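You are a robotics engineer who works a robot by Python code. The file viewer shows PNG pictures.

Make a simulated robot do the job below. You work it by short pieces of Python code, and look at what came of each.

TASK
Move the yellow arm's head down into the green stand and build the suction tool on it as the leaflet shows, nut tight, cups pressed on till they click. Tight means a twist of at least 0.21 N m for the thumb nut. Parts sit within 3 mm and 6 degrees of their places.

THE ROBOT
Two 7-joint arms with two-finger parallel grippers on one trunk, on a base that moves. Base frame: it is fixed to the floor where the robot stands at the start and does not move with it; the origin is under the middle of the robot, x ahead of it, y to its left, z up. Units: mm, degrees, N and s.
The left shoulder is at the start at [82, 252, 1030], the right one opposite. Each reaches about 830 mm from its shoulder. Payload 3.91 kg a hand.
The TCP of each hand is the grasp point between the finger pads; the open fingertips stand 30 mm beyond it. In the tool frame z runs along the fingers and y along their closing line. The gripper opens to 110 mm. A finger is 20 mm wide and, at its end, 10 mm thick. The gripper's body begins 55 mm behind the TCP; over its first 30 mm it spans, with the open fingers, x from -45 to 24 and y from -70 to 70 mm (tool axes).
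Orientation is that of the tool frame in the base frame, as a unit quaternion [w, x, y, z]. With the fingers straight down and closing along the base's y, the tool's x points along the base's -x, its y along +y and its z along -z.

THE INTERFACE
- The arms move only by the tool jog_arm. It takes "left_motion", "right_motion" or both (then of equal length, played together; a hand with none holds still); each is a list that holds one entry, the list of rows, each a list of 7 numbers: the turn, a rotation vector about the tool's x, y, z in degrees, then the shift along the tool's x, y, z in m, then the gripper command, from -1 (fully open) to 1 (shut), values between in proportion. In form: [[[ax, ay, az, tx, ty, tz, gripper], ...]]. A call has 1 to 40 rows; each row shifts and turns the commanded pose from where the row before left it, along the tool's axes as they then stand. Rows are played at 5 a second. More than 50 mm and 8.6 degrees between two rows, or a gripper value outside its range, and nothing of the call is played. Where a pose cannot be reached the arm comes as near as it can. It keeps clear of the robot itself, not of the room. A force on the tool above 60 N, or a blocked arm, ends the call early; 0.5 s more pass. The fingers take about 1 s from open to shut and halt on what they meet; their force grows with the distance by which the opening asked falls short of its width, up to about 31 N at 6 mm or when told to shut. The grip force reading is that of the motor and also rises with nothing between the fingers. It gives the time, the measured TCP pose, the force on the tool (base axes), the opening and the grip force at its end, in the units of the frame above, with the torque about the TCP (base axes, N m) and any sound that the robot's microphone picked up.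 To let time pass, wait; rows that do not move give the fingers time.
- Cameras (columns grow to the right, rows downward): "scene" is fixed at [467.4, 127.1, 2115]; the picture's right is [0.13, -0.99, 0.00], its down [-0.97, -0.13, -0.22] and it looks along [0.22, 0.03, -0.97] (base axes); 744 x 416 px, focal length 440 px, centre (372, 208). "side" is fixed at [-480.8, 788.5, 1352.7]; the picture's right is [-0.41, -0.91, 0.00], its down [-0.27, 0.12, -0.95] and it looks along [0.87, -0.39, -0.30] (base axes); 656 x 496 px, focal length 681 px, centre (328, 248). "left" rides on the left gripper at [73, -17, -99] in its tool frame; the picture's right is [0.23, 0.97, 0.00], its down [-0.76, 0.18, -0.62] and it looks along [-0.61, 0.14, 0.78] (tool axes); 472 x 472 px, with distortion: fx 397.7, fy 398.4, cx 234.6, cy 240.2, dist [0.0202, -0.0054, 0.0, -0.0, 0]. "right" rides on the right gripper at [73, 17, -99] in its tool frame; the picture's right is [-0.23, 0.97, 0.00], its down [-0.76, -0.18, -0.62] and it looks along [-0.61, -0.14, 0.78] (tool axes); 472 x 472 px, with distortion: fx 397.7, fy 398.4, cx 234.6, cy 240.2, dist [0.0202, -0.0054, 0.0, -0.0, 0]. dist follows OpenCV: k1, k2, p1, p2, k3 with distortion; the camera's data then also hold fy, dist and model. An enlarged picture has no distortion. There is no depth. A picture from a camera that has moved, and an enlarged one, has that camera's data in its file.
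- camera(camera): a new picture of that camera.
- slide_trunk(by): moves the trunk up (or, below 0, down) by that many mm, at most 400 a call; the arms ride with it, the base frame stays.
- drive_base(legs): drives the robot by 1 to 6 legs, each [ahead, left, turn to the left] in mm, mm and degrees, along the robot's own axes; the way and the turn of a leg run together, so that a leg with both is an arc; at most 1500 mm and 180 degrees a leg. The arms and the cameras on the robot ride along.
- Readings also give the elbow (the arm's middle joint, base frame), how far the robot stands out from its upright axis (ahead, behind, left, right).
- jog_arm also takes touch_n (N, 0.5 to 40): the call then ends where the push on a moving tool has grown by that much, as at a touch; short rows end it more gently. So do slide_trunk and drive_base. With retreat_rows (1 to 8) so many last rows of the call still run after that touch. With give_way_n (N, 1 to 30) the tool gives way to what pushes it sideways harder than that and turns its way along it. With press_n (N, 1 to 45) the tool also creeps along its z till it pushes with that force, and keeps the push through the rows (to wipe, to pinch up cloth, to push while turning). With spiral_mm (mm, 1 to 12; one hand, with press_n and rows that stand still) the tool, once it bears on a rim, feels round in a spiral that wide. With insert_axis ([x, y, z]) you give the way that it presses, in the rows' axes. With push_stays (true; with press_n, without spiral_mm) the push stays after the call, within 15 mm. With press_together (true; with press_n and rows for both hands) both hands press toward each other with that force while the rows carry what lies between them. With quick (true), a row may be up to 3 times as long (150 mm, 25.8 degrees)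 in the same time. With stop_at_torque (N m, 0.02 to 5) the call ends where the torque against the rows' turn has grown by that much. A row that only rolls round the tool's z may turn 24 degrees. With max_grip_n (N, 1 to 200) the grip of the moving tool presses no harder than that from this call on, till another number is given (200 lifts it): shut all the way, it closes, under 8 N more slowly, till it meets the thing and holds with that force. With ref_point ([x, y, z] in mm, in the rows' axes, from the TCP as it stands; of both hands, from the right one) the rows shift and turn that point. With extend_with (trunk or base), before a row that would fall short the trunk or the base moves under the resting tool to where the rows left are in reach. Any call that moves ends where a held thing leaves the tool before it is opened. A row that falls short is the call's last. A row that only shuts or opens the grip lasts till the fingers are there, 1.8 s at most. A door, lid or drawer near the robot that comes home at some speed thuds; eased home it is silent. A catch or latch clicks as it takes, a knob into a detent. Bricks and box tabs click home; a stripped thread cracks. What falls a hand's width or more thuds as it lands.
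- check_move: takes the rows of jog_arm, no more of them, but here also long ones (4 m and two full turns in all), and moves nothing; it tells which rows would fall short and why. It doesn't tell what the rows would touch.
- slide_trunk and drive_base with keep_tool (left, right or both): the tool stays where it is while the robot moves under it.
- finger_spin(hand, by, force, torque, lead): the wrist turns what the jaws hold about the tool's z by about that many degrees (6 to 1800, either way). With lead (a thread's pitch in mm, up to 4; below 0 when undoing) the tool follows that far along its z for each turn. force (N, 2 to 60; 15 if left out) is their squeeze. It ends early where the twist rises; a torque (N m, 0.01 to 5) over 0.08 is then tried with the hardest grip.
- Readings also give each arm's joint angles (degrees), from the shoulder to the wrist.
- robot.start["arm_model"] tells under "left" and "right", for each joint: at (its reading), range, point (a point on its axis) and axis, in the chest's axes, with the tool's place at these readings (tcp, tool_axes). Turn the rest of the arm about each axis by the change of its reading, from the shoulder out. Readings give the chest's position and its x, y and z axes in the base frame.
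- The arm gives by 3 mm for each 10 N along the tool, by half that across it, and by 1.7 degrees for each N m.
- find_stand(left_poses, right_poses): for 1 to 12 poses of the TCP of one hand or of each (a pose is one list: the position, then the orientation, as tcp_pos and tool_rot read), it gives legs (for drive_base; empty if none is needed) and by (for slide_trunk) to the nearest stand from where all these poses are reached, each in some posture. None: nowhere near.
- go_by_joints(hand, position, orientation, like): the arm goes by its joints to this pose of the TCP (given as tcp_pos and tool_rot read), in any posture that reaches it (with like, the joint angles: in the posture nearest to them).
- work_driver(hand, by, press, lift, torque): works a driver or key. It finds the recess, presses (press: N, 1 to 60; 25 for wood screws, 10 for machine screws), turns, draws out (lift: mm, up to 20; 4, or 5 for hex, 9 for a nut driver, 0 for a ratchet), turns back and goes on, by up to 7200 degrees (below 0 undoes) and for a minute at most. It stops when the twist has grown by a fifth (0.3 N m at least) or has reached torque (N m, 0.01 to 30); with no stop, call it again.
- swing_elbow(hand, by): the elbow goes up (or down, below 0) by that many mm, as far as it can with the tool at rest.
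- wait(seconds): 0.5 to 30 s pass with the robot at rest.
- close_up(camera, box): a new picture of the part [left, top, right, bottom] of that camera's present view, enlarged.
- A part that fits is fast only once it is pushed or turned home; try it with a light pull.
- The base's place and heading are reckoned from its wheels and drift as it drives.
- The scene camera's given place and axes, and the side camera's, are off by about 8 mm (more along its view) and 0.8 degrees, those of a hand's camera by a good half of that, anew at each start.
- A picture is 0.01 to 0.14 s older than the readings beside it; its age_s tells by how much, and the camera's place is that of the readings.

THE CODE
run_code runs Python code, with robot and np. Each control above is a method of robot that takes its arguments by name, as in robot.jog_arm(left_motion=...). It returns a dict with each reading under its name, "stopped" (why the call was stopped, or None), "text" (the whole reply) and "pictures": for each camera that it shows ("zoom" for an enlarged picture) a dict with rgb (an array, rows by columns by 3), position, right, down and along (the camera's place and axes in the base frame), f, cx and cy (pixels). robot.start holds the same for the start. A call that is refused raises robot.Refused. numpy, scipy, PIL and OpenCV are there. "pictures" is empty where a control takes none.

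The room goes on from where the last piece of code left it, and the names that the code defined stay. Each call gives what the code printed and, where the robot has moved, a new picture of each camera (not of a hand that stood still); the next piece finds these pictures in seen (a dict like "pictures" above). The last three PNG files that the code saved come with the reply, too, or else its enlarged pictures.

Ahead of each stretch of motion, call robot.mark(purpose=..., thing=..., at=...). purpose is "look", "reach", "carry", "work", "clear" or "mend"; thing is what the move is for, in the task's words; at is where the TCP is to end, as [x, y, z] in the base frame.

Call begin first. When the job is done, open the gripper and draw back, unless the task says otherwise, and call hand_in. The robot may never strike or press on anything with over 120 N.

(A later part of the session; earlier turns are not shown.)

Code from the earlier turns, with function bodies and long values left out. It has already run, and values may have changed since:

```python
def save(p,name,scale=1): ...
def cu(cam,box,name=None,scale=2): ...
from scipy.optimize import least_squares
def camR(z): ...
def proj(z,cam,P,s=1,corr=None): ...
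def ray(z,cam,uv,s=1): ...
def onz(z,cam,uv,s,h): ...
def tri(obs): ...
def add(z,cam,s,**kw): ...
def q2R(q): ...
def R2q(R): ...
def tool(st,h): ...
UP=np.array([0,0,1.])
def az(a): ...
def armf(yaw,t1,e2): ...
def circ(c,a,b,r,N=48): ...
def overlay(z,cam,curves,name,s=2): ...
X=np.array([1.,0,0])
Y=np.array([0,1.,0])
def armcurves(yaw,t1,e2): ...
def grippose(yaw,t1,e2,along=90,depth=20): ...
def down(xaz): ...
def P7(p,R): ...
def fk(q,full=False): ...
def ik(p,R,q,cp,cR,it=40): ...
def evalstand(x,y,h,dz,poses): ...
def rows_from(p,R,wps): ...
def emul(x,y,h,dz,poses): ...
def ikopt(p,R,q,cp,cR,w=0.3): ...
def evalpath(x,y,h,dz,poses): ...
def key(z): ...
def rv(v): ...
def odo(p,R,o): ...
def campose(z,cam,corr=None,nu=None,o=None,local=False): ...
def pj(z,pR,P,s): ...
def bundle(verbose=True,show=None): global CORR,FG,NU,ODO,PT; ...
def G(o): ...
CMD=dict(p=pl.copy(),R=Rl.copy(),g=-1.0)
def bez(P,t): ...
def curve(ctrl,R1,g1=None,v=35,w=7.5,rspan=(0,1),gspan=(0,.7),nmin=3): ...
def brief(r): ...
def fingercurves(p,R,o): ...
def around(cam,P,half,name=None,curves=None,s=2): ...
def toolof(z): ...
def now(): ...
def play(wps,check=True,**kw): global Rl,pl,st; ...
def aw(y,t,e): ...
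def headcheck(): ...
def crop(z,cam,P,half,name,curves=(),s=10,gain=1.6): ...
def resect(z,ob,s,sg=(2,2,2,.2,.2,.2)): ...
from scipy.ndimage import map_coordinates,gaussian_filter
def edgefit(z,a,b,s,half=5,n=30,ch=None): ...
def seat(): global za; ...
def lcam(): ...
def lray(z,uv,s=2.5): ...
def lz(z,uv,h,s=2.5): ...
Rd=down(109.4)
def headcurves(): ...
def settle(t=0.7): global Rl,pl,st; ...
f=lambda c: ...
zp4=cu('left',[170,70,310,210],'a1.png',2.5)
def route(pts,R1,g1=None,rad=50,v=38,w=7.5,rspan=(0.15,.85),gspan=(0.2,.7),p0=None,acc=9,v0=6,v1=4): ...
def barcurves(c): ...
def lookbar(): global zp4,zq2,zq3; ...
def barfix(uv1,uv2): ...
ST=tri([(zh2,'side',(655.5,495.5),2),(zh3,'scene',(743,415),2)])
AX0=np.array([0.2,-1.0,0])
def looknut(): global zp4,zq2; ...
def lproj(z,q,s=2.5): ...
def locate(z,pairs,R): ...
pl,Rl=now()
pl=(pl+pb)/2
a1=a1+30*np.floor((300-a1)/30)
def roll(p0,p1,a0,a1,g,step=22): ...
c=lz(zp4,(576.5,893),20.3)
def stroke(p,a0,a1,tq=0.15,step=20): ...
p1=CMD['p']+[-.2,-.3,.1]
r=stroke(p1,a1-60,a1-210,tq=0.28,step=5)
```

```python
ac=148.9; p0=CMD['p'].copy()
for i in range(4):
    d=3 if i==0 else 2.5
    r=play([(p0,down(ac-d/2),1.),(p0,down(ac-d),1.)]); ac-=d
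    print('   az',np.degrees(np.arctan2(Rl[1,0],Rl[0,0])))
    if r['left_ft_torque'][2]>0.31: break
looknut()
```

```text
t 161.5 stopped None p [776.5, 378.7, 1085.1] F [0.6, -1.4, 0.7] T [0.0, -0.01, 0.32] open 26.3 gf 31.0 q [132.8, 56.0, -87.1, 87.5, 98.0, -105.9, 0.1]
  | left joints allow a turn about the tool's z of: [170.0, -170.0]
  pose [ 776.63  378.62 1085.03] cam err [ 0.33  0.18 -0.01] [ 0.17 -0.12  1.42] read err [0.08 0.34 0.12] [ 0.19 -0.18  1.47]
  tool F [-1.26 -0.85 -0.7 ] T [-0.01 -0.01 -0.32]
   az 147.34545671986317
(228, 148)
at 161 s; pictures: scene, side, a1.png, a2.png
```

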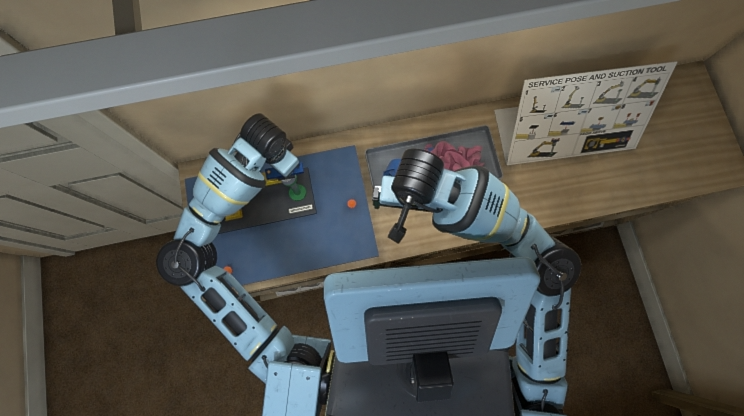

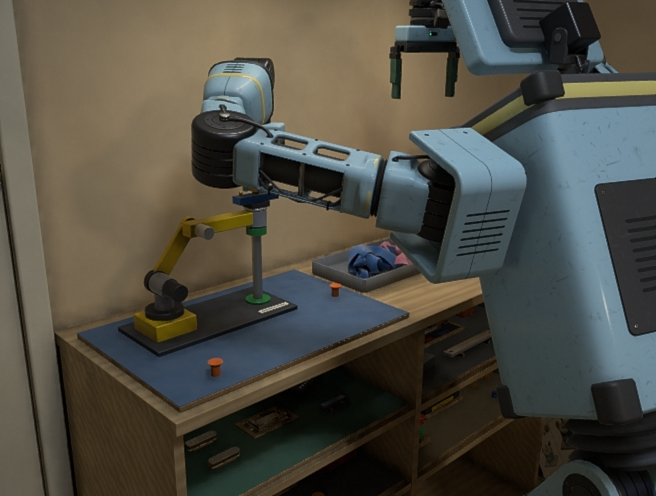

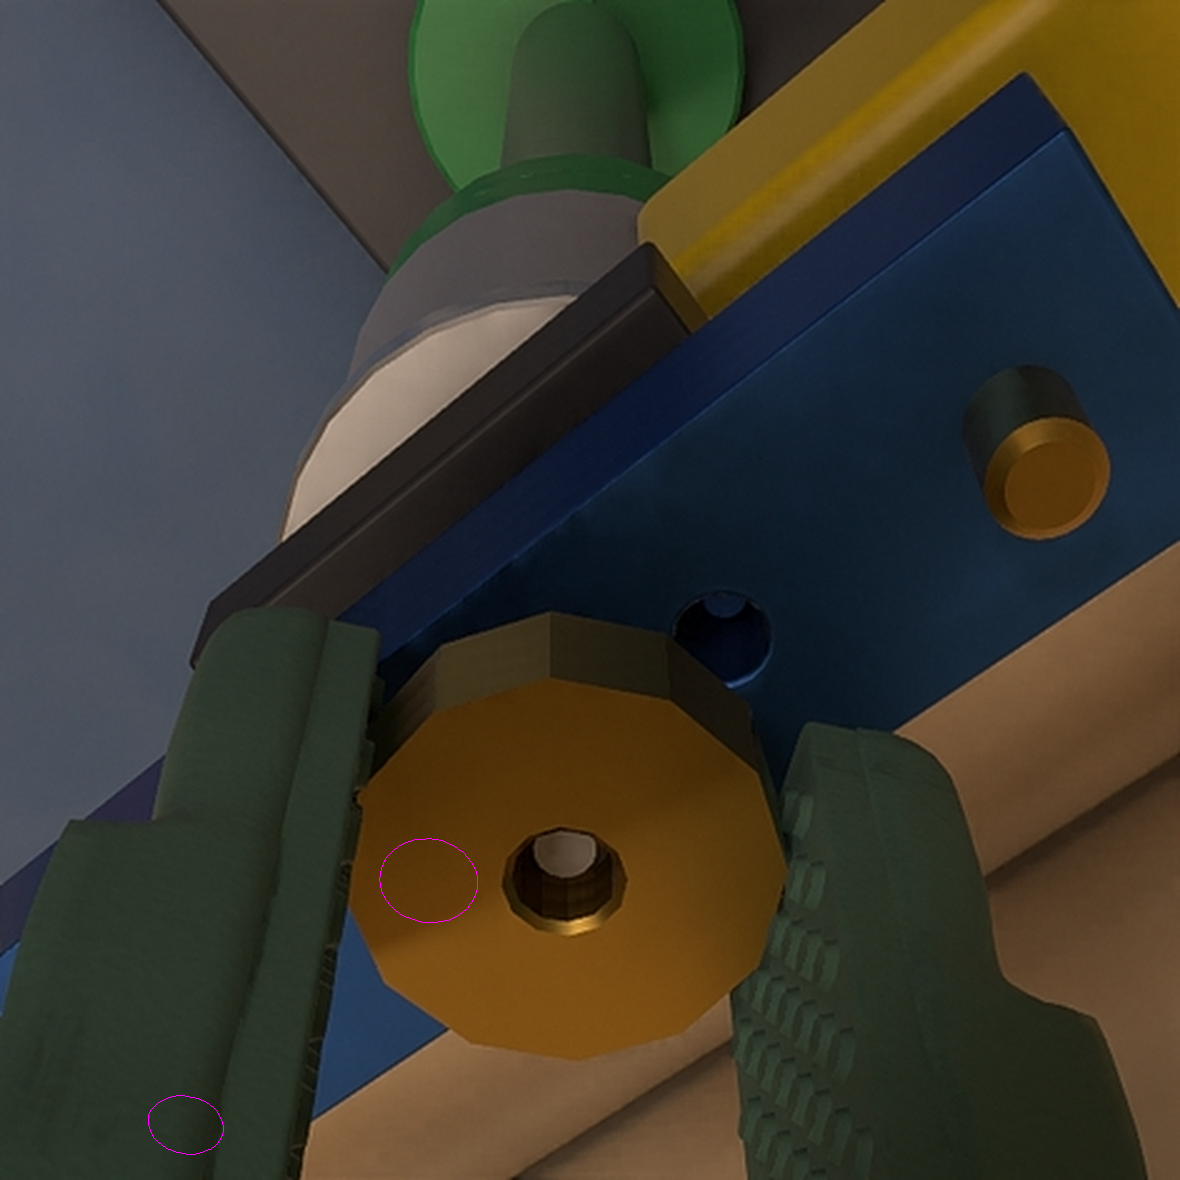

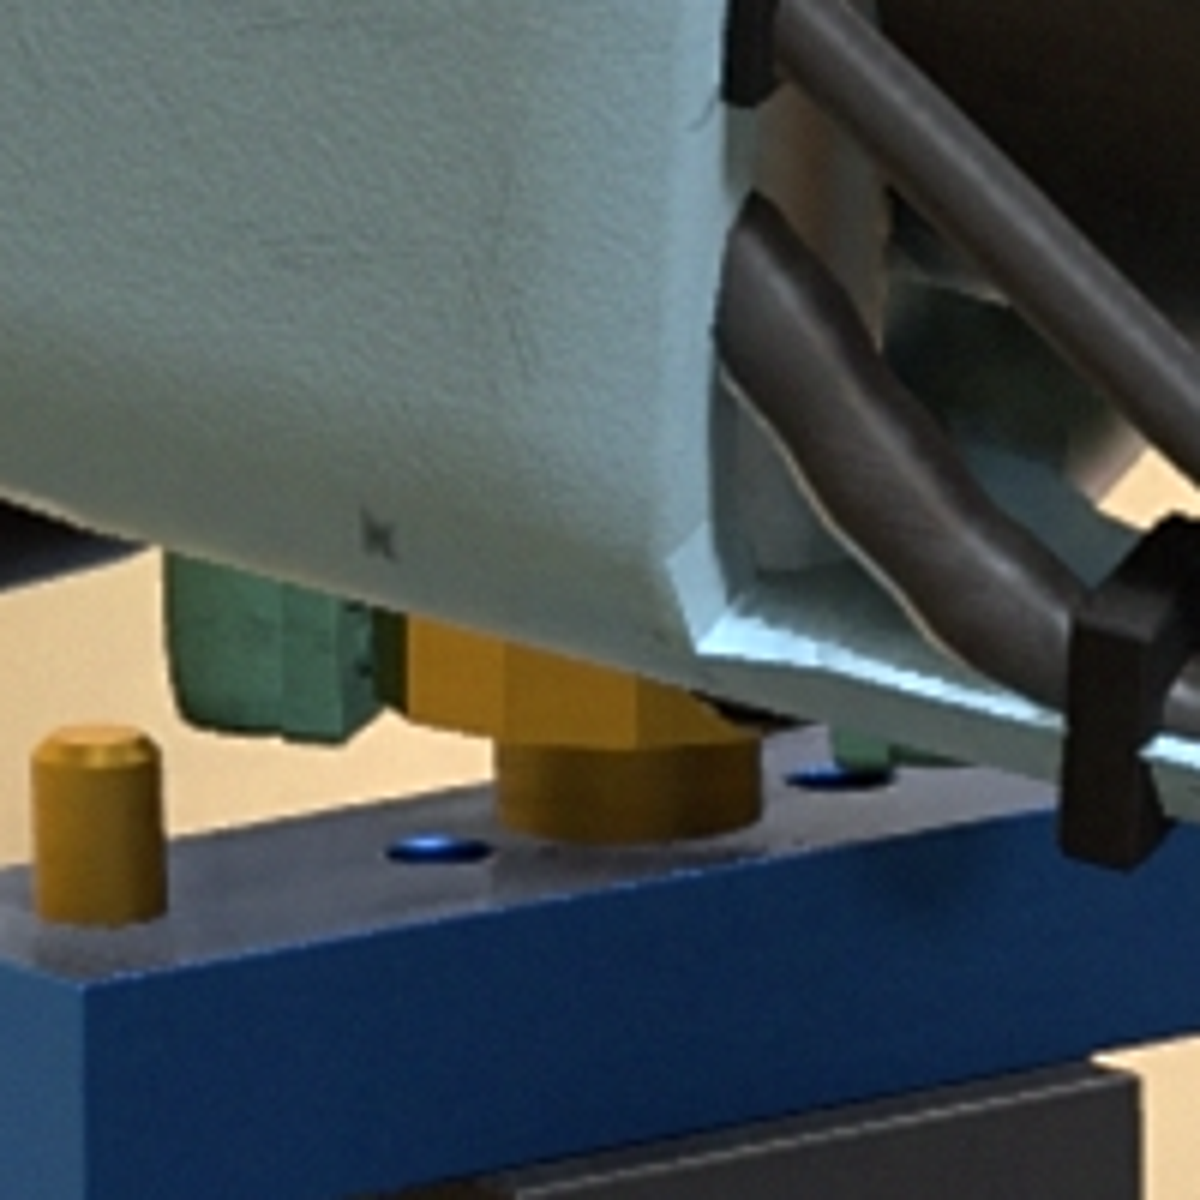

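```python
p0=CMD['p'].copy()
robot.mark(purpose='clear',thing="thumb nut",at=(p0+35*UP).tolist())
play([(p0,CMD['R'],G(37))])
print(PT['cupL'],PT['cupR']); pg=np.r_[PT['cupL'][:2],854]
robot.mark(purpose='reach',thing="suction cup",at=pg.tolist())
w=route([p0+45*UP,[pg[0],pg[1],1130],pg+30*UP],down(130),G(44),rad=[20,110],rspan=(.15,.8),gspan=(.3,.7))
play(w)
zp1=around('left',PT['cupL'],100,'a1.png',[circ(PT['cupL'],X,Y,12.3)])
zh2=around('side',ST-20*UP,42,'a2.png'); zh3=around('scene',ST,35,'a3.png')
```

```text
t 162.0 stopped None p [776.5, 378.8, 1085.2] F [0.7, 0.7, -0.3] T [-0.02, 0.0, -0.01] open 37.2 gf 0.1 q [132.8, 56.0, -87.1, 87.5, 98.0, -106.0, -0.4]
  | left_mean force: [0.22, -0.27, -0.37]
  | left joints allow a turn about the tool's z of: [170.0, -170.0]
  pose [ 776.19  378.63 1085.93] cam err [-0.54  0.1   1.67] [ 0.13 -0.01  1.  ] read err [0.08 0.44 0.22] [ 0.11 -0.03  0.86]
  tool F [-0.2   0.97  0.3 ] T [ 0.02 -0.01  0.01]
[515.77 538.82 836.01] [761.33 209.28 836.  ]
Traceback (most recent call last):
  File "code68", line 8, in <module>
    play(w)
    ~~~~^^^
  File "code23", line 10, in play
    if 'every row' not in c: raise Exception(c)
                             ^^^^^^^^^^^^^^^^^^
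Exception: left hand would fall short: row 9, 10, 11 (row 9: joint 1, 6 at its end (1 is at the shoulder); short by 20.0 mm and 1.0 degrees; another posture of the arm reaches the last pose; with extend_with the robot looks for a place from which the rows are in reach)
at 162 s; pictures: scene, left, side
```

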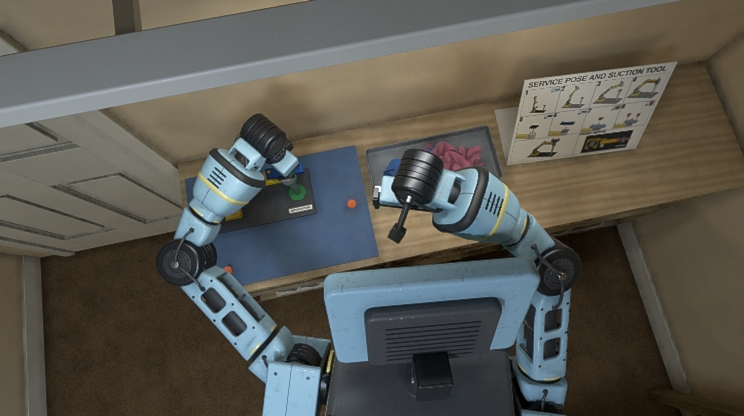

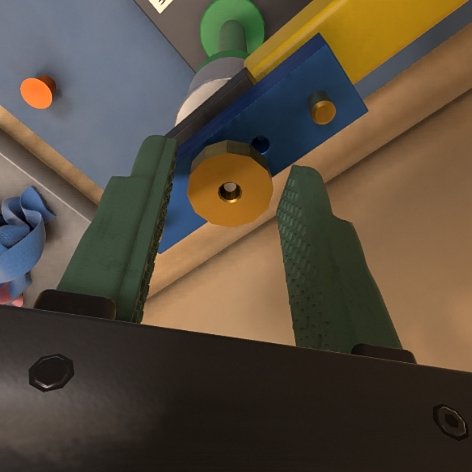

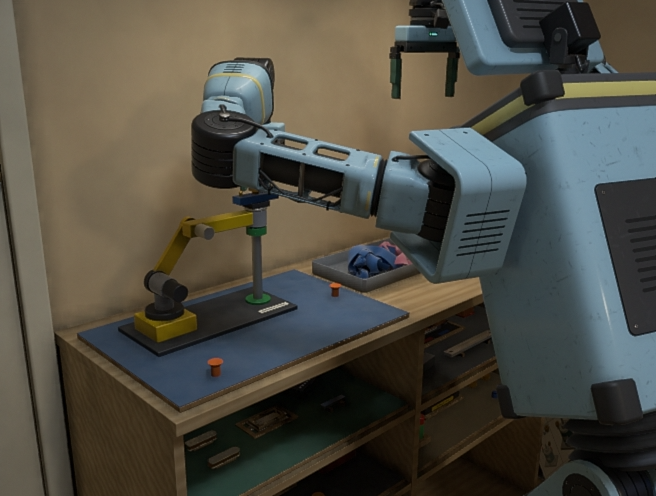

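```python
w=route([p0+40*UP,[665,437,1118],pg+100*UP,pg+30*UP],down(130),G(44),rad=[18,50,50],rspan=(.15,.8),gspan=(.3,.7))
play(w)
zp1=around('left',PT['cupL'],100,'a1.png',[circ(PT['cupL'],X,Y,12.3)])
zh2=around('side',ST-20*UP,42,'a2.png'); zh3=around('scene',ST,35,'a3.png')
```

```text
t 165.9 stopped None p [513.0, 535.4, 882.2] F [-0.3, -0.1, 1.0] T [-0.03, -0.02, 0.0] open 44.0 gf 0.0 q [130.7, 113.4, -110.5, 124.0, 81.0, -86.3, -37.9]
  | left joints allow a turn about the tool's z of: [130.0, -210.0]
  pose [513.4  535.56 882.64] cam err [-1.96 -3.1  -0.92] [-0.07 -0.03  0.54] read err [-2.77 -3.42 -1.8 ] [ 0.1  -0.05  0.46]
  tool F [ 0.12 -0.29 -1.  ] T [ 0.   -0.04 -0.  ]
at 166 s; pictures: scene, left, side, a1.png, a2.png, a3.png
```

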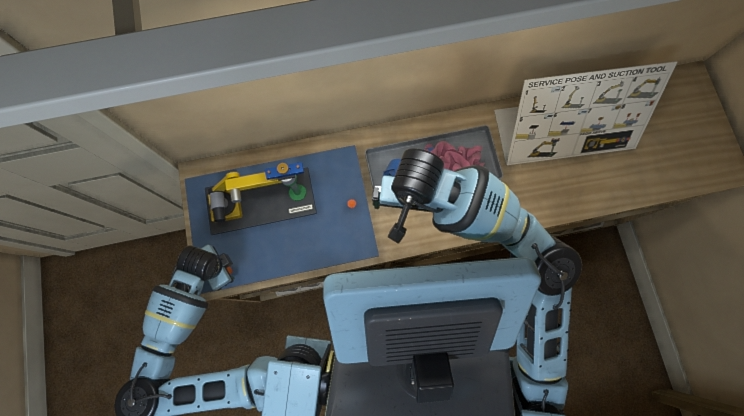

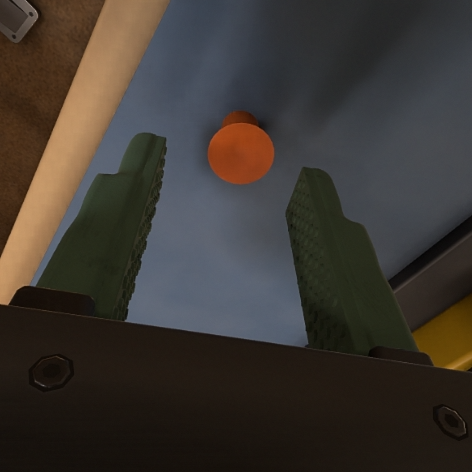

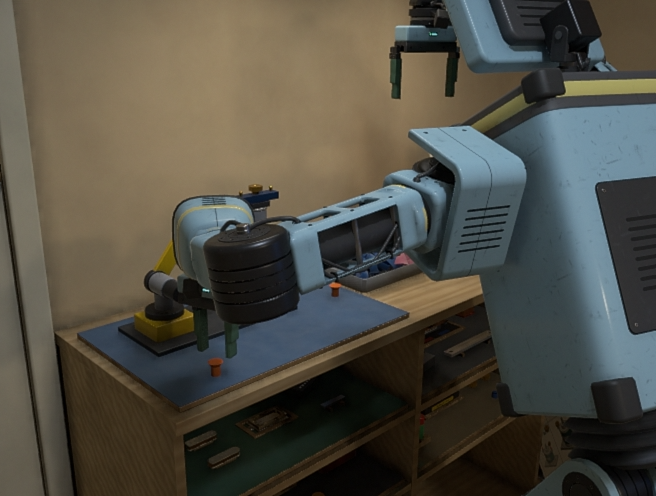

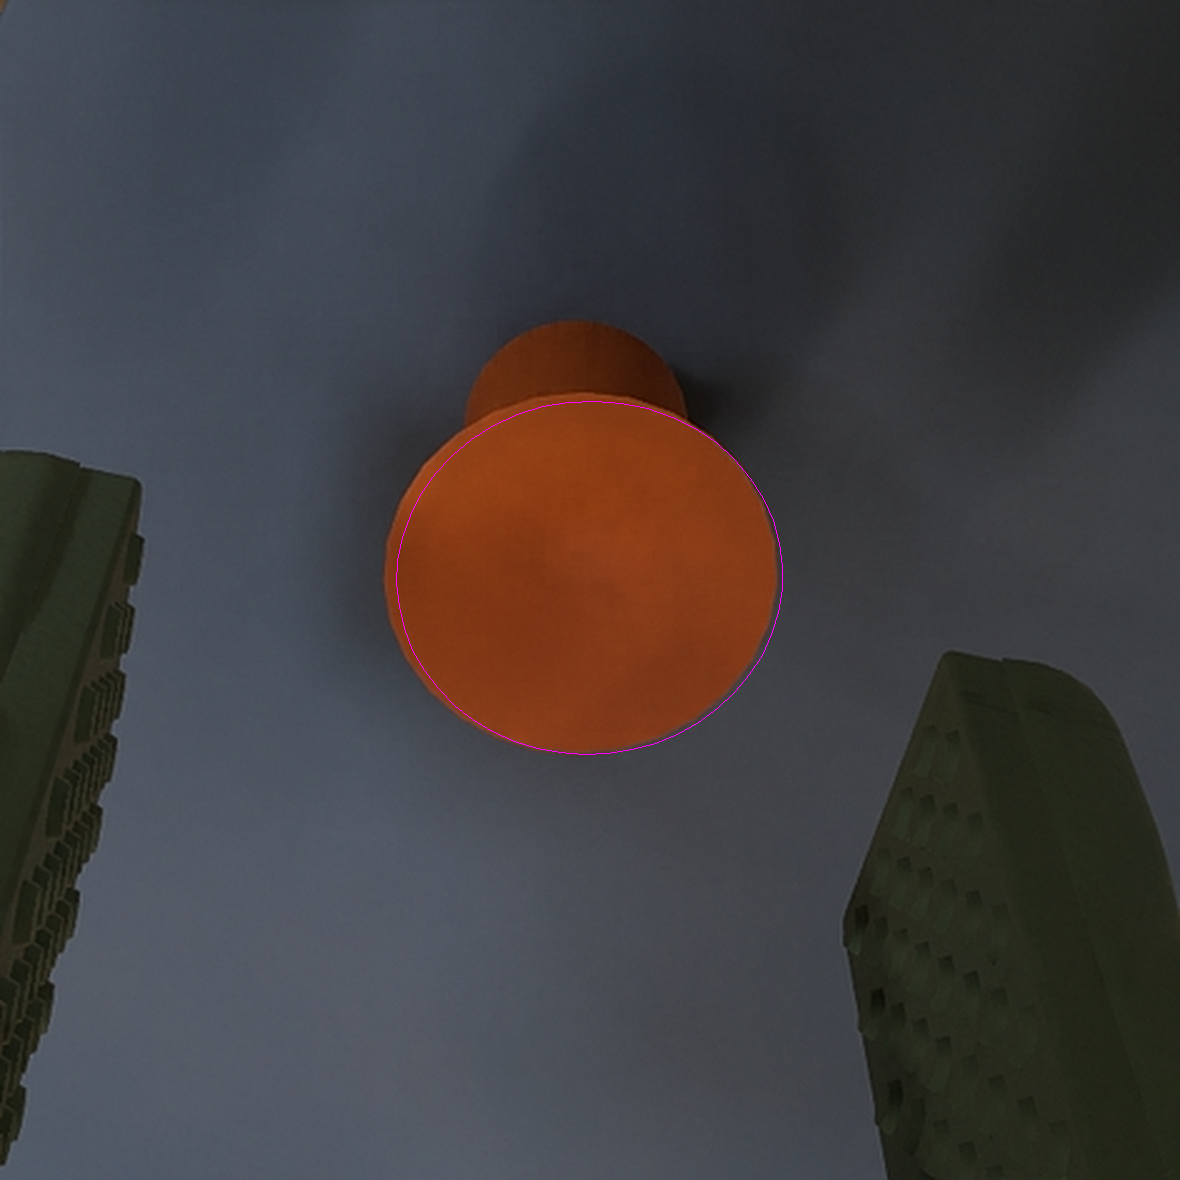

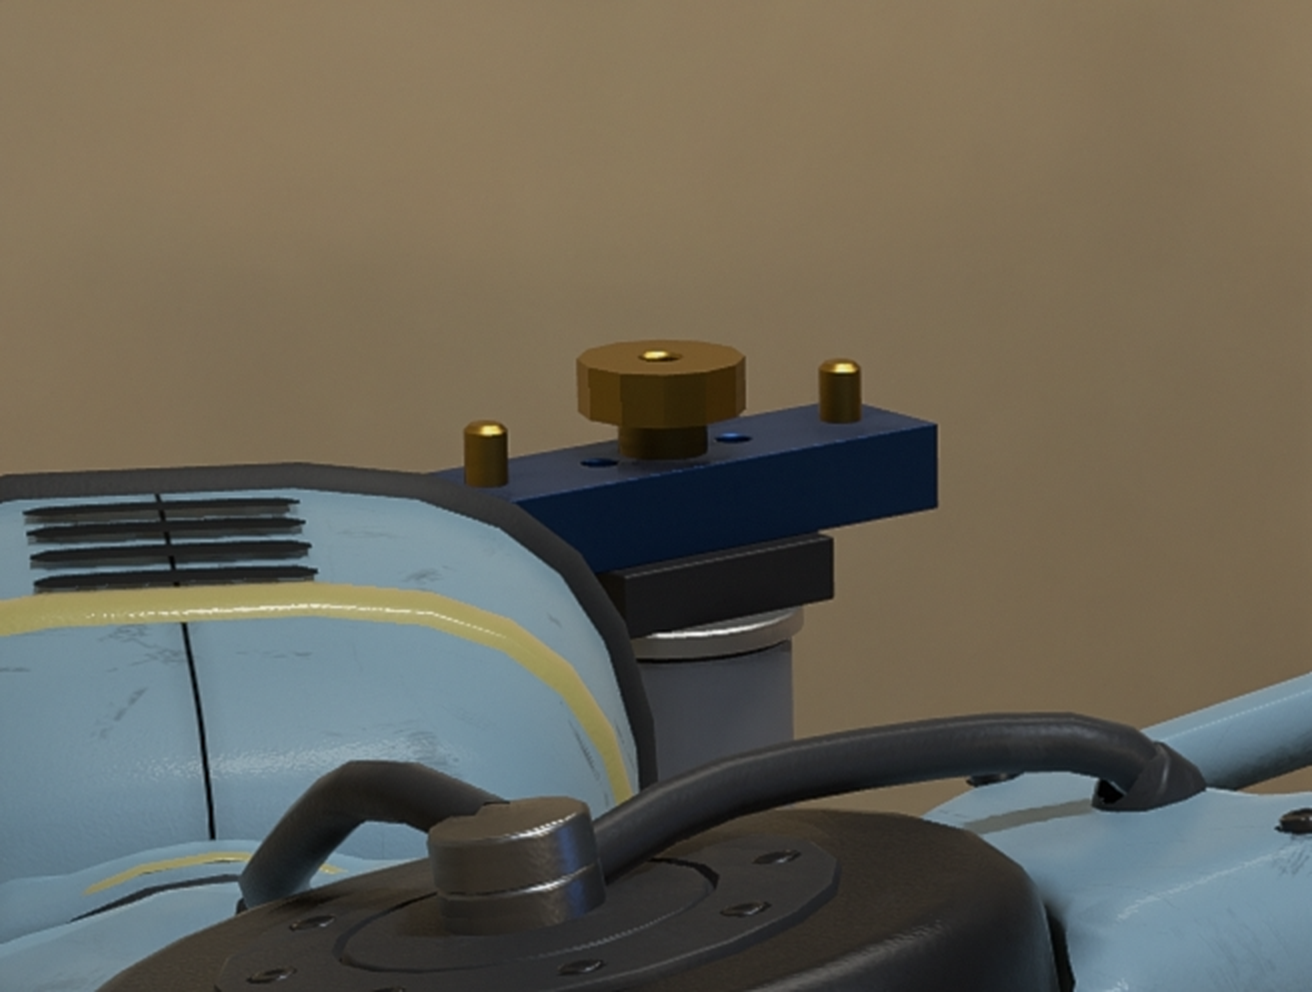

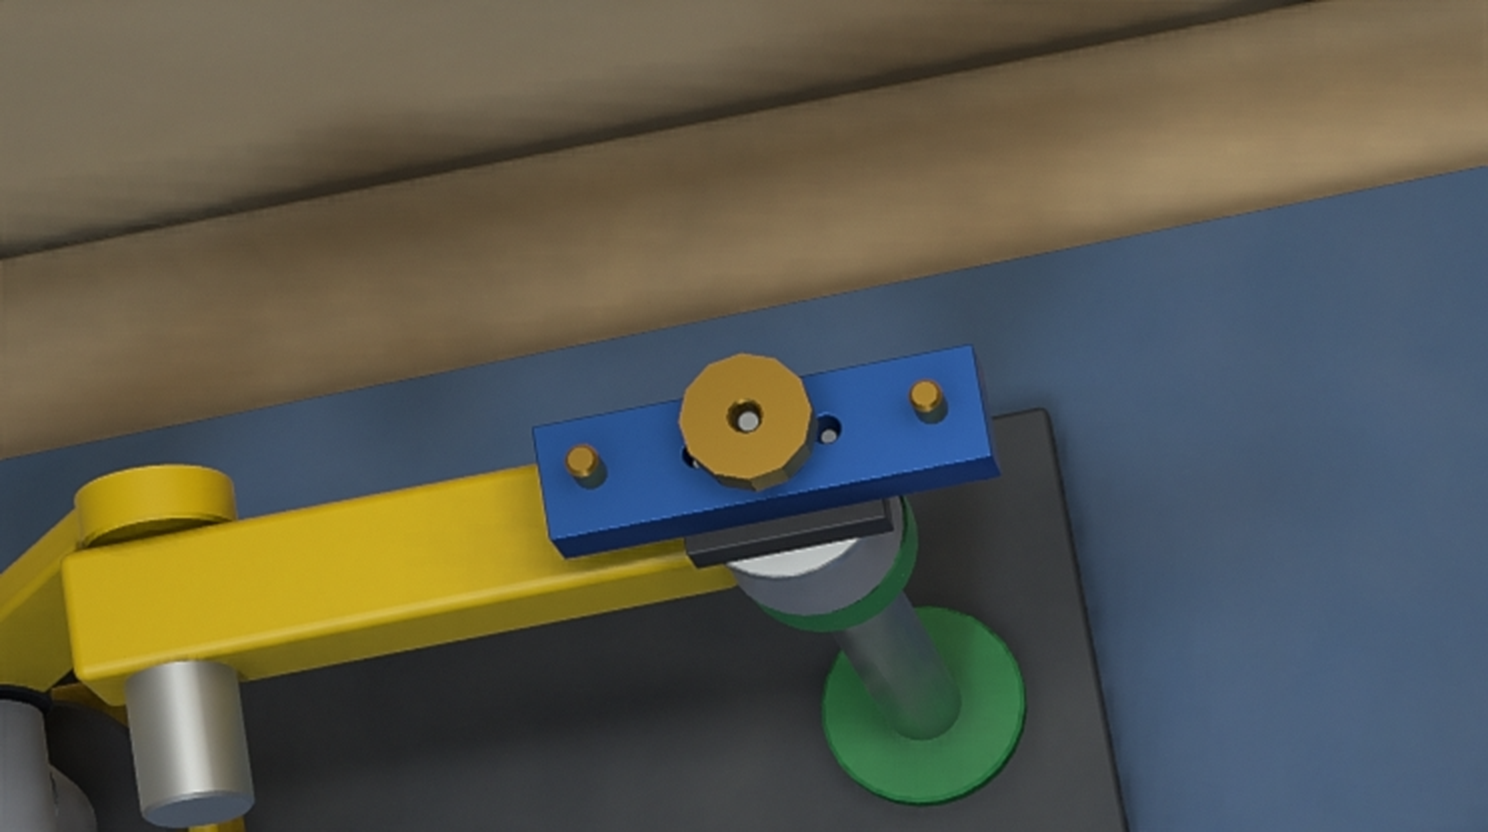

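```python
NR=tri([(zh2,'side',(839,362),2),(zh3,'scene',(924.5,394),2)]); NL=tri([(zh2,'side',(485,424),2),(zh3,'scene',(580.5,459),2)]); NC=tri([(zh2,'side',(660.5,356.5),2),(zh3,'scene',(745,416),2)]); print(NR,NL,NC,np.linalg.norm(NR-NL))
def cupfit(z,hz,s=2.5,uv0=None):
    im=np.asarray(z['rgb']).astype(float); m=gaussian_filter((im[...,0]-im[...,2])/(im.sum(2)+10),.7)
    return m
ext=[(385,575),(777,572),(581,392),(581,752)]
def circ4(z,ext,hz):
    P=np.array([lz(z,uv,hz) for uv in ext]); r=least_squares(lambda c:np.linalg.norm(P[:,:2]-c[:2],axis=1)-c[2],[0,0,12]); return r.x
a=circ4(zp1,ext,pl[2]-836); print(a)
pg=pl+Rl@np.array([a[0]-AX0[0],a[1]-AX0[1],0]); pg[2]=854; print(pg,CMD['p']); pg-=0.6*(pl-CMD['p'])
play(route([pg],CMD['R'],G(36),v1=2))
zp3=cu('left',[160,120,300,260],'a1.png',2.5)
```

```text
[ 787.38  342.89 1059.09] [ 763.51  412.66 1059.35] [ 775.71  378.34 1065.33] 73.73554164483383
[ 1.58  2.84 12.44]
[515.42 539.1  854.  ] [515.77 538.82 884.  ]
t 167.1 stopped None p [515.3, 535.7, 854.2] F [-0.6, -0.1, -0.3] T [0.02, 0.02, -0.02] open 36.3 gf 0.1 q [129.5, 112.4, -114.4, 122.4, 79.0, -81.4, -37.8]
  | left joints allow a turn about the tool's z of: [130.0, -210.0]
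  pose [516.18 537.14 854.14] cam err [ 0.23 -2.48 -0.73] [ 0.03 -0.01  0.54] read err [-1.54 -5.36 -0.62] [ 0.1  -0.05  0.46]
  tool F [ 0.31 -0.52  0.3 ] T [0.   0.03 0.02]
at 167 s; pictures: scene, left, side, a1.png
```

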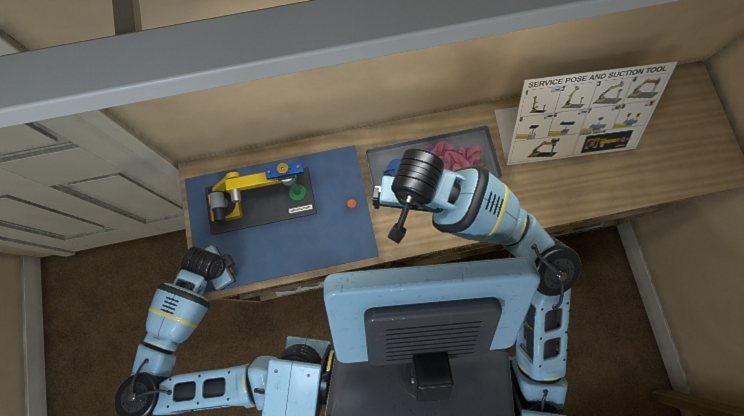

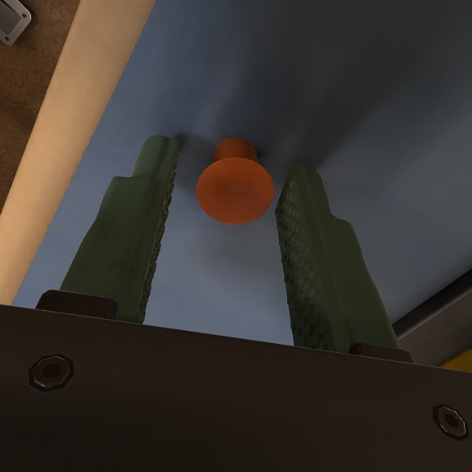

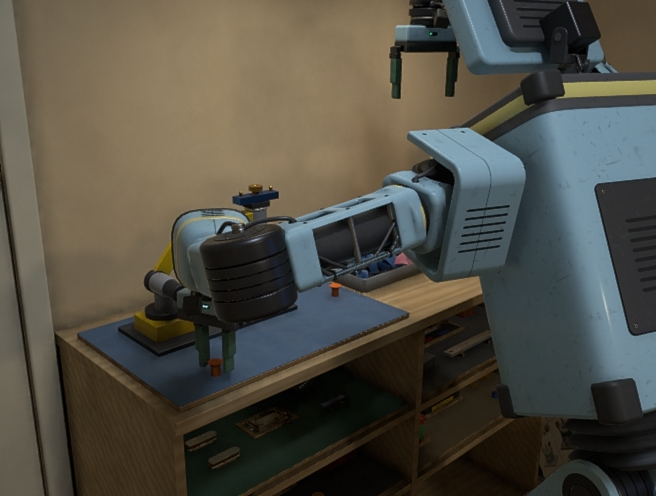

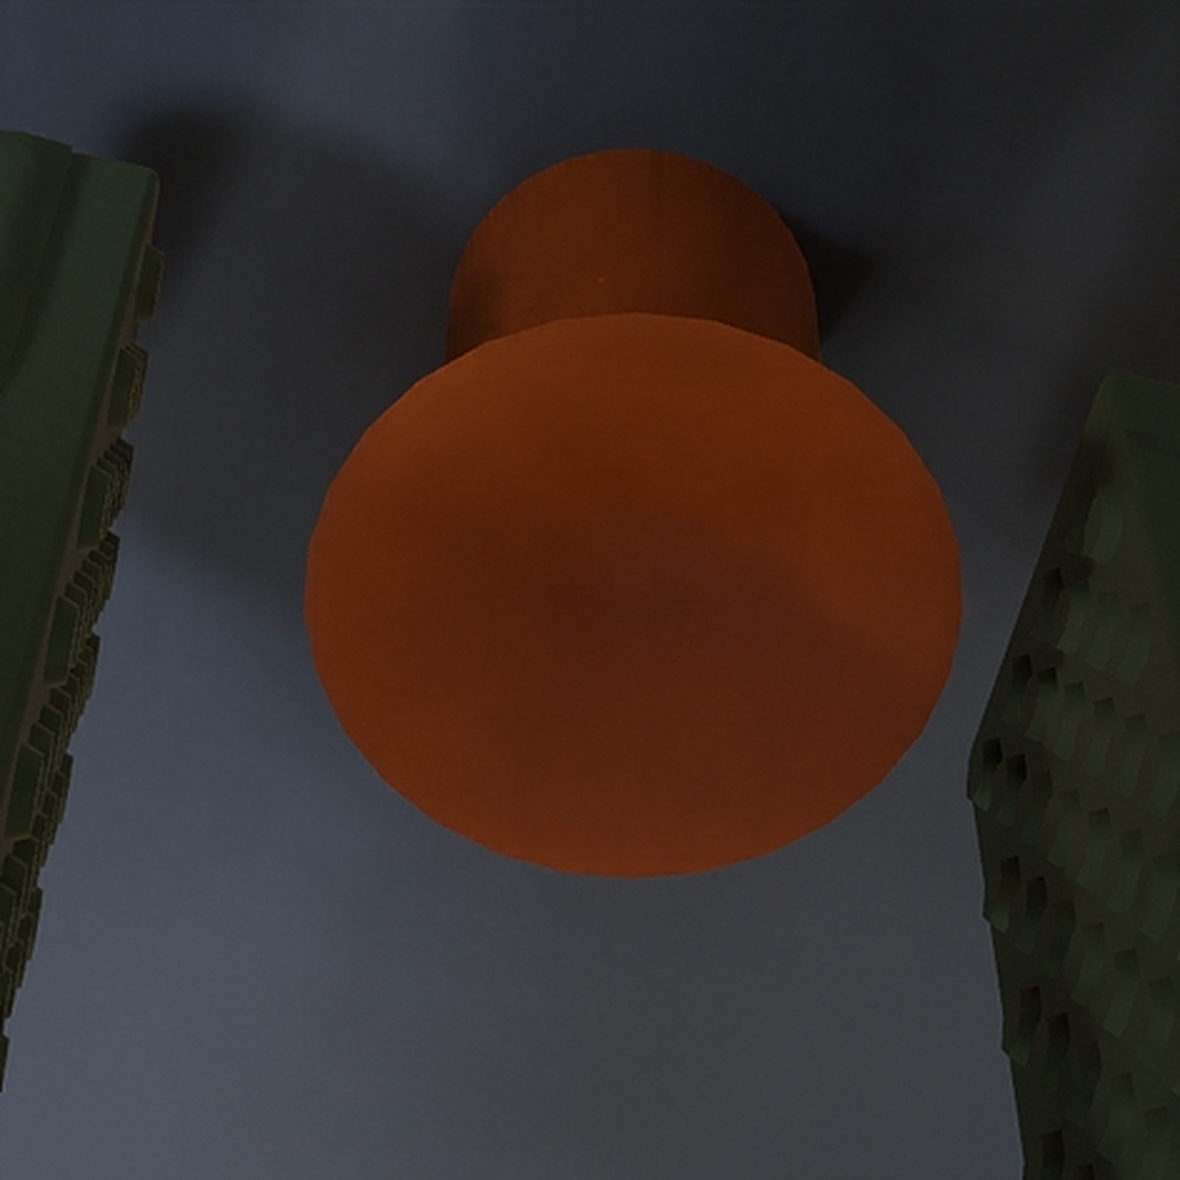

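```python
def cuprim(z,hz,c0=(0,-1),rad=12.4,lo=60,hi=300):
    im=np.asarray(z['rgb']).astype(float); m=gaussian_filter((im[...,0]-im[...,1])/(im.sum(2)+10),.7); P=[]
    for a in np.arange(lo,hi+1,8):
        rs=np.arange(rad-4.5,rad+4.5,.05); Q=np.array([[c0[0]+r*np.cos(np.radians(a)),c0[1]+r*np.sin(np.radians(a)),hz] for r in rs]); uv=np.array([lproj(z,q,1) for q in Q])
        v=map_coordinates(m,[uv[:,1]-.5,uv[:,0]-.5],order=1); P.append(Q[np.argmin(gaussian_filter(v,2,order=1))])
    P=np.array(P); r=least_squares(lambda c:np.linalg.norm(P[:,:2]-c[:2],axis=1)-c[2],[0,0,12],loss='soft_l1',f_scale=.1); return r.x,r.fun.std()
a,e=cuprim(zp3,18.1,(1,0)); print(a,e)
pg=CMD['p']+Rl@np.array([a[0]-AX0[0],a[1]-AX0[1],0])*.85
play([(pg*.7+CMD['p']*.3,CMD['R'],G(33)),(pg,CMD['R'],G(30))])
zp3=cu('left',[160,120,300,260]); a,e=cuprim(zp3,pl[2]-836); print(a,e)
if abs(a[1]+1)<1.2 and e<.3:
    pg=CMD['p']+Rl@np.array([0,a[1]+1,0])*.8
    play([(pg,CMD['R'],G(27)),(pg,CMD['R'],G(23.5)),(pg,CMD['R'],G(20)),(pg,CMD['R'],1.0)])
    zp3=cu('left',[160,120,300,260]); print(cuprim(zp3,pl[2]-836))
save(zp3,'a1.png',2.5); zq2=around('side',PT['cupL'],42,'a2.png')
```

```text
[ 2.14  0.44 12.34] 0.027595167897395228
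t 167.7 stopped None p [515.5, 539.8, 853.8] F [0.2, -0.9, -0.3] T [0.02, -0.03, 0.03] open 30.1 gf 0.1 q [129.4, 112.5, -114.4, 122.0, 79.0, -81.2, -38.3]
  | left joints allow a turn about the tool's z of: [130.0, -210.0]
  pose [515.58 539.91 854.17] cam err [-1.04 -3.09 -0.27] [0.02 0.04 0.5 ] read err [-1.2  -3.3  -1.02] [ 0.1  -0.05  0.46]
  tool F [-0.81 -0.43  0.3 ] T [-0.04 -0.   -0.03]
[-0.34 -0.69 12.41] 0.02661283918030639
t 168.9 stopped None p [515.5, 539.9, 854.0] F [0.4, -1.2, -0.5] T [0.01, 0.01, 0.01] open 23.3 gf 29.8 q [129.4, 112.5, -114.3, 122.0, 79.0, -81.2, -38.3]
  | left_mean force: [0.31, 0.12, 0.11]
  | left joints allow a turn about the tool's z of: [130.0, -210.0]
  pose [515.59 539.97 854.38] cam err [-1.2  -3.22 -0.06] [0.03 0.02 0.5 ] read err [-1.39 -3.36 -0.82] [ 0.1  -0.05  0.46]
  tool F [-1.17 -0.48  0.5 ] T [ 0.    0.01 -0.01]
(array([-0.79, -0.9 , 12.14]), np.float64(0.34146597407951595))
at 169 s; pictures: scene, left, side, a1.png, a2.png
```

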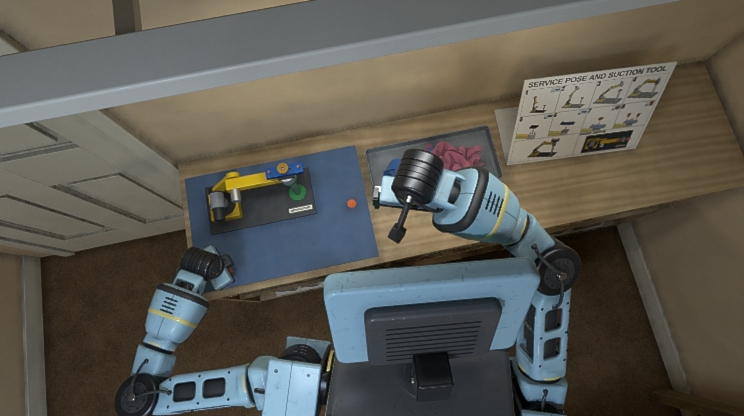

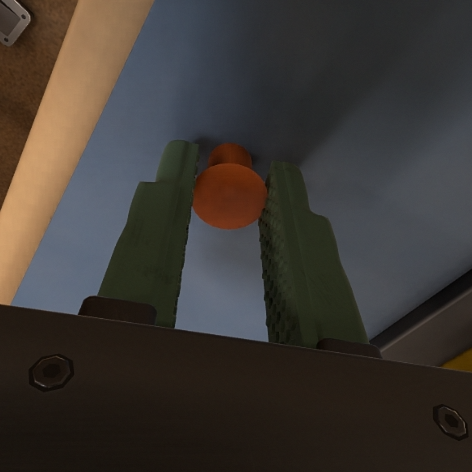

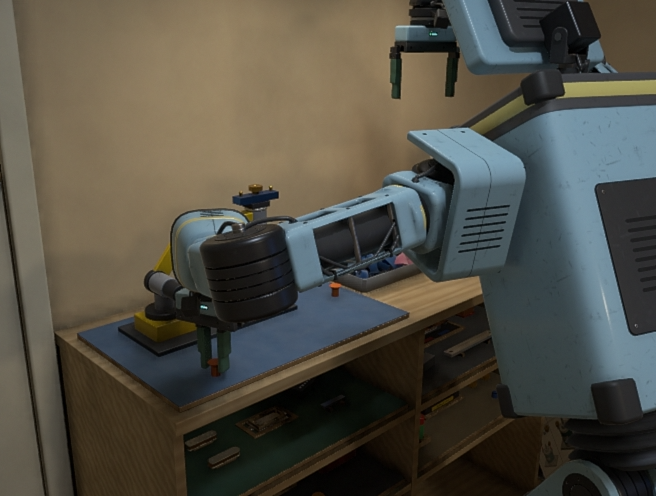

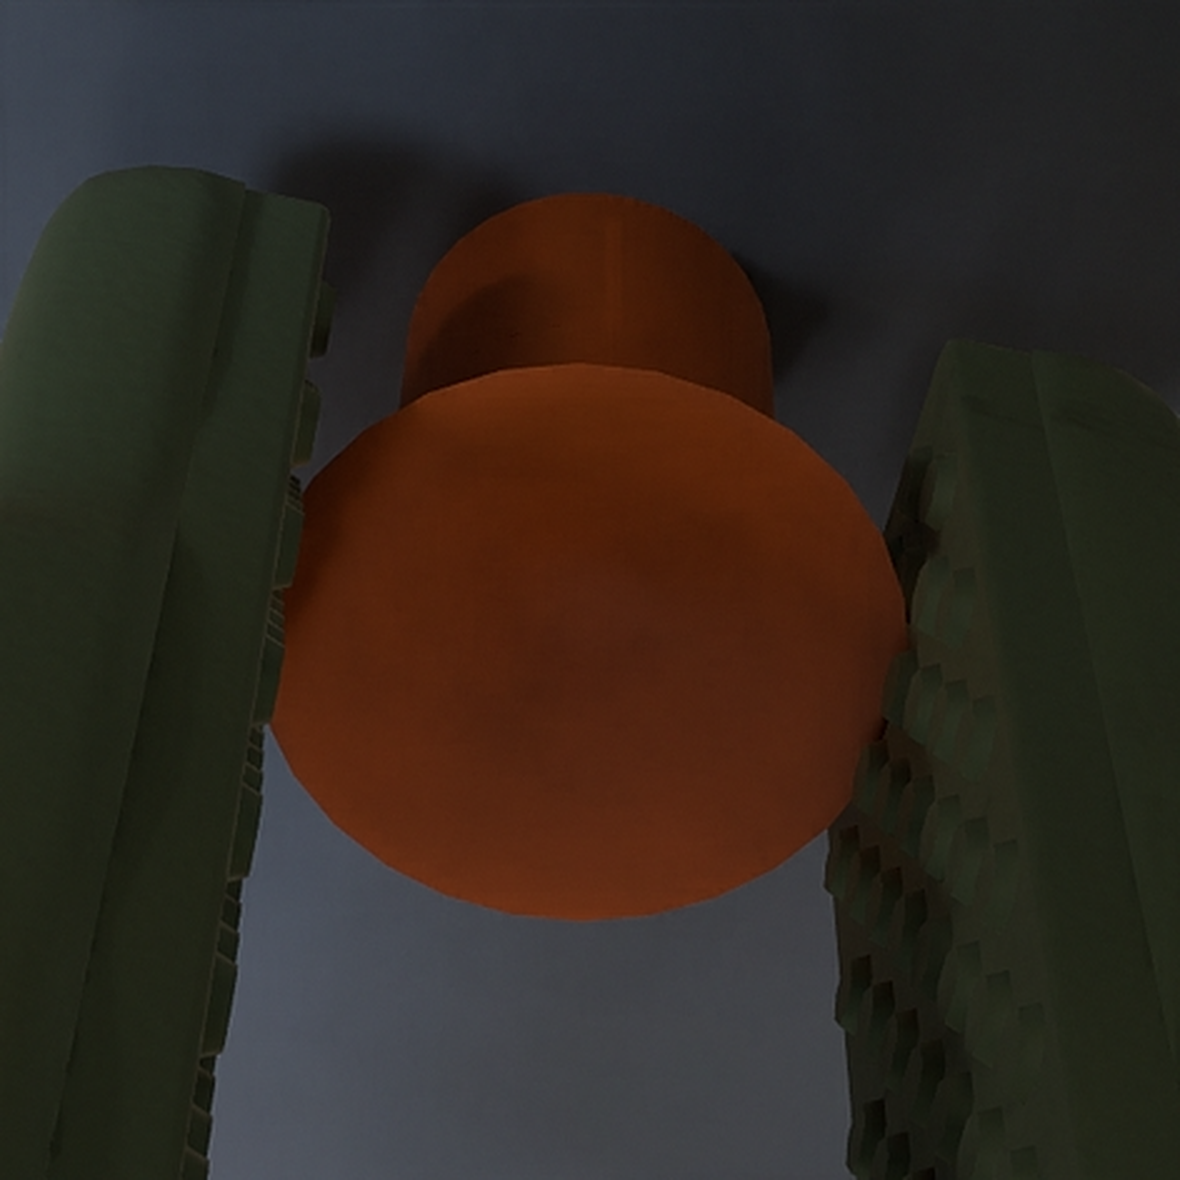

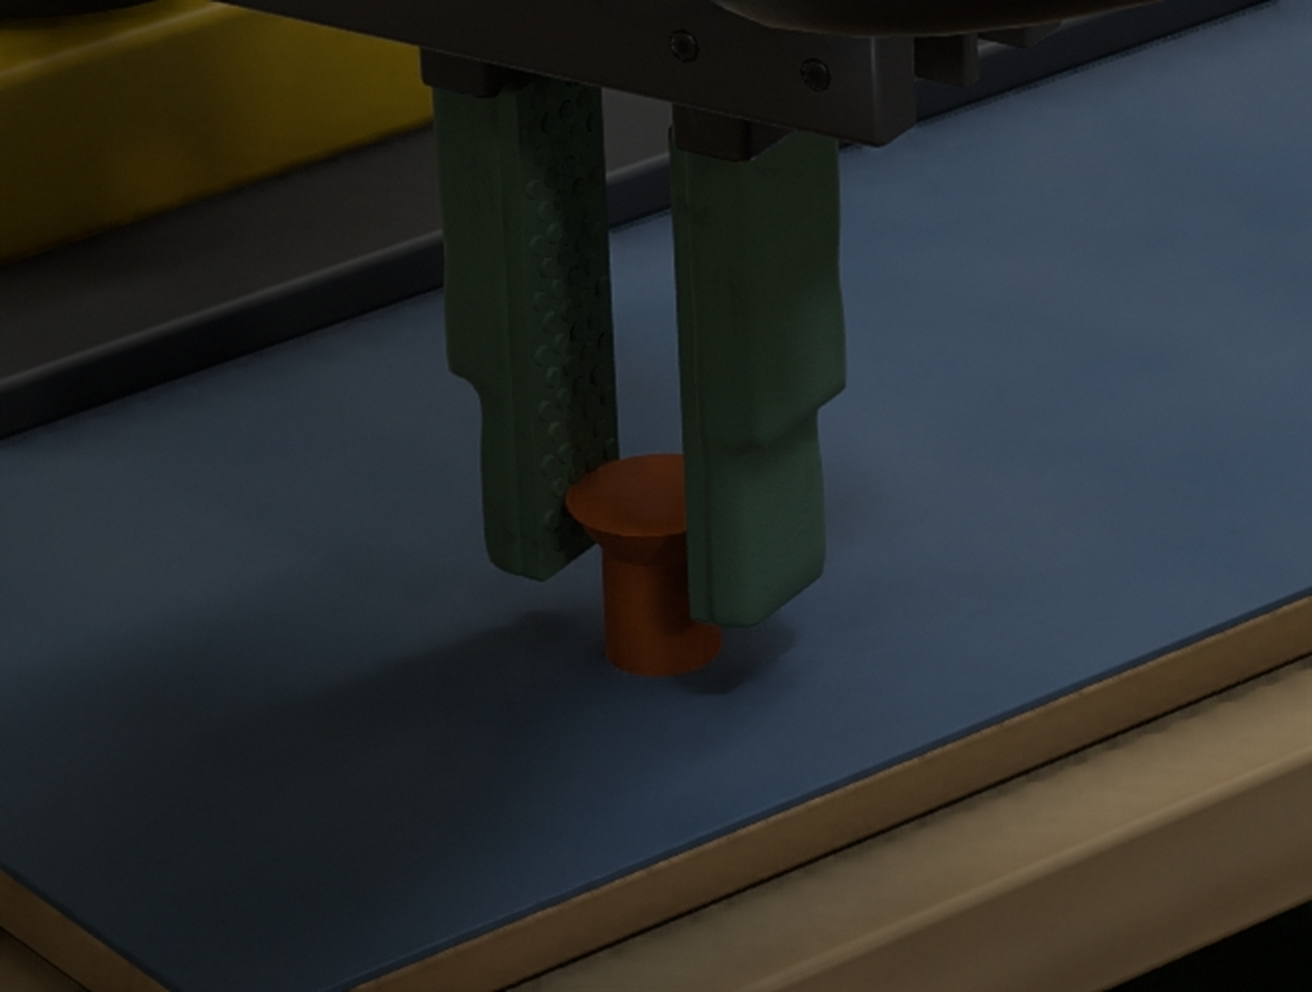

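```python
ph=np.r_[NL[:2]+[.2,1.0],1112]; p0=CMD['p']
robot.mark(purpose='carry',thing="suction cup",at=(ph-20*UP).tolist())
w=route([p0+100*UP,[665,437,1130],[ph[0],ph[1],1132],ph+4*UP],Rd,rad=[50,60,25],rspan=(.3,.8),v1=2)+[(ph+z*UP,Rd,1.) for z in(2.4,1.1,0)]
play(w)
def lookcup(N):
    global zp4,zq2
    zp4=cu('left',[120,80,350,310],'a1.png',2.5); zq2=around('side',N,42); print(crop(zq2,'side',N,100,'a2.png',s=6,gain=2))
lookcup(NL)
```

```text
t 173.1 stopped None p [761.8, 411.9, 1112.6] F [-0.3, 0.5, 0.0] T [0.03, 0.02, -0.05] open 23.3 gf 30.5 q [139.1, 59.1, -90.8, 86.0, 100.0, -108.4, -41.8]
  | left joints allow a turn about the tool's z of: [130.0, -210.0]
  pose [ 761.77  412.13 1112.09] cam err [-1.96 -1.3  -0.42] [ 0.05 -0.05  0.58] read err [-1.91 -1.76  0.6 ] [ 0.19 -0.13  0.39]
  tool F [ 0.57 -0.11  0.  ] T [0.01 0.03 0.05]
(227, 148)
at 173 s; pictures: scene, left, side, a1.png, a2.png
```

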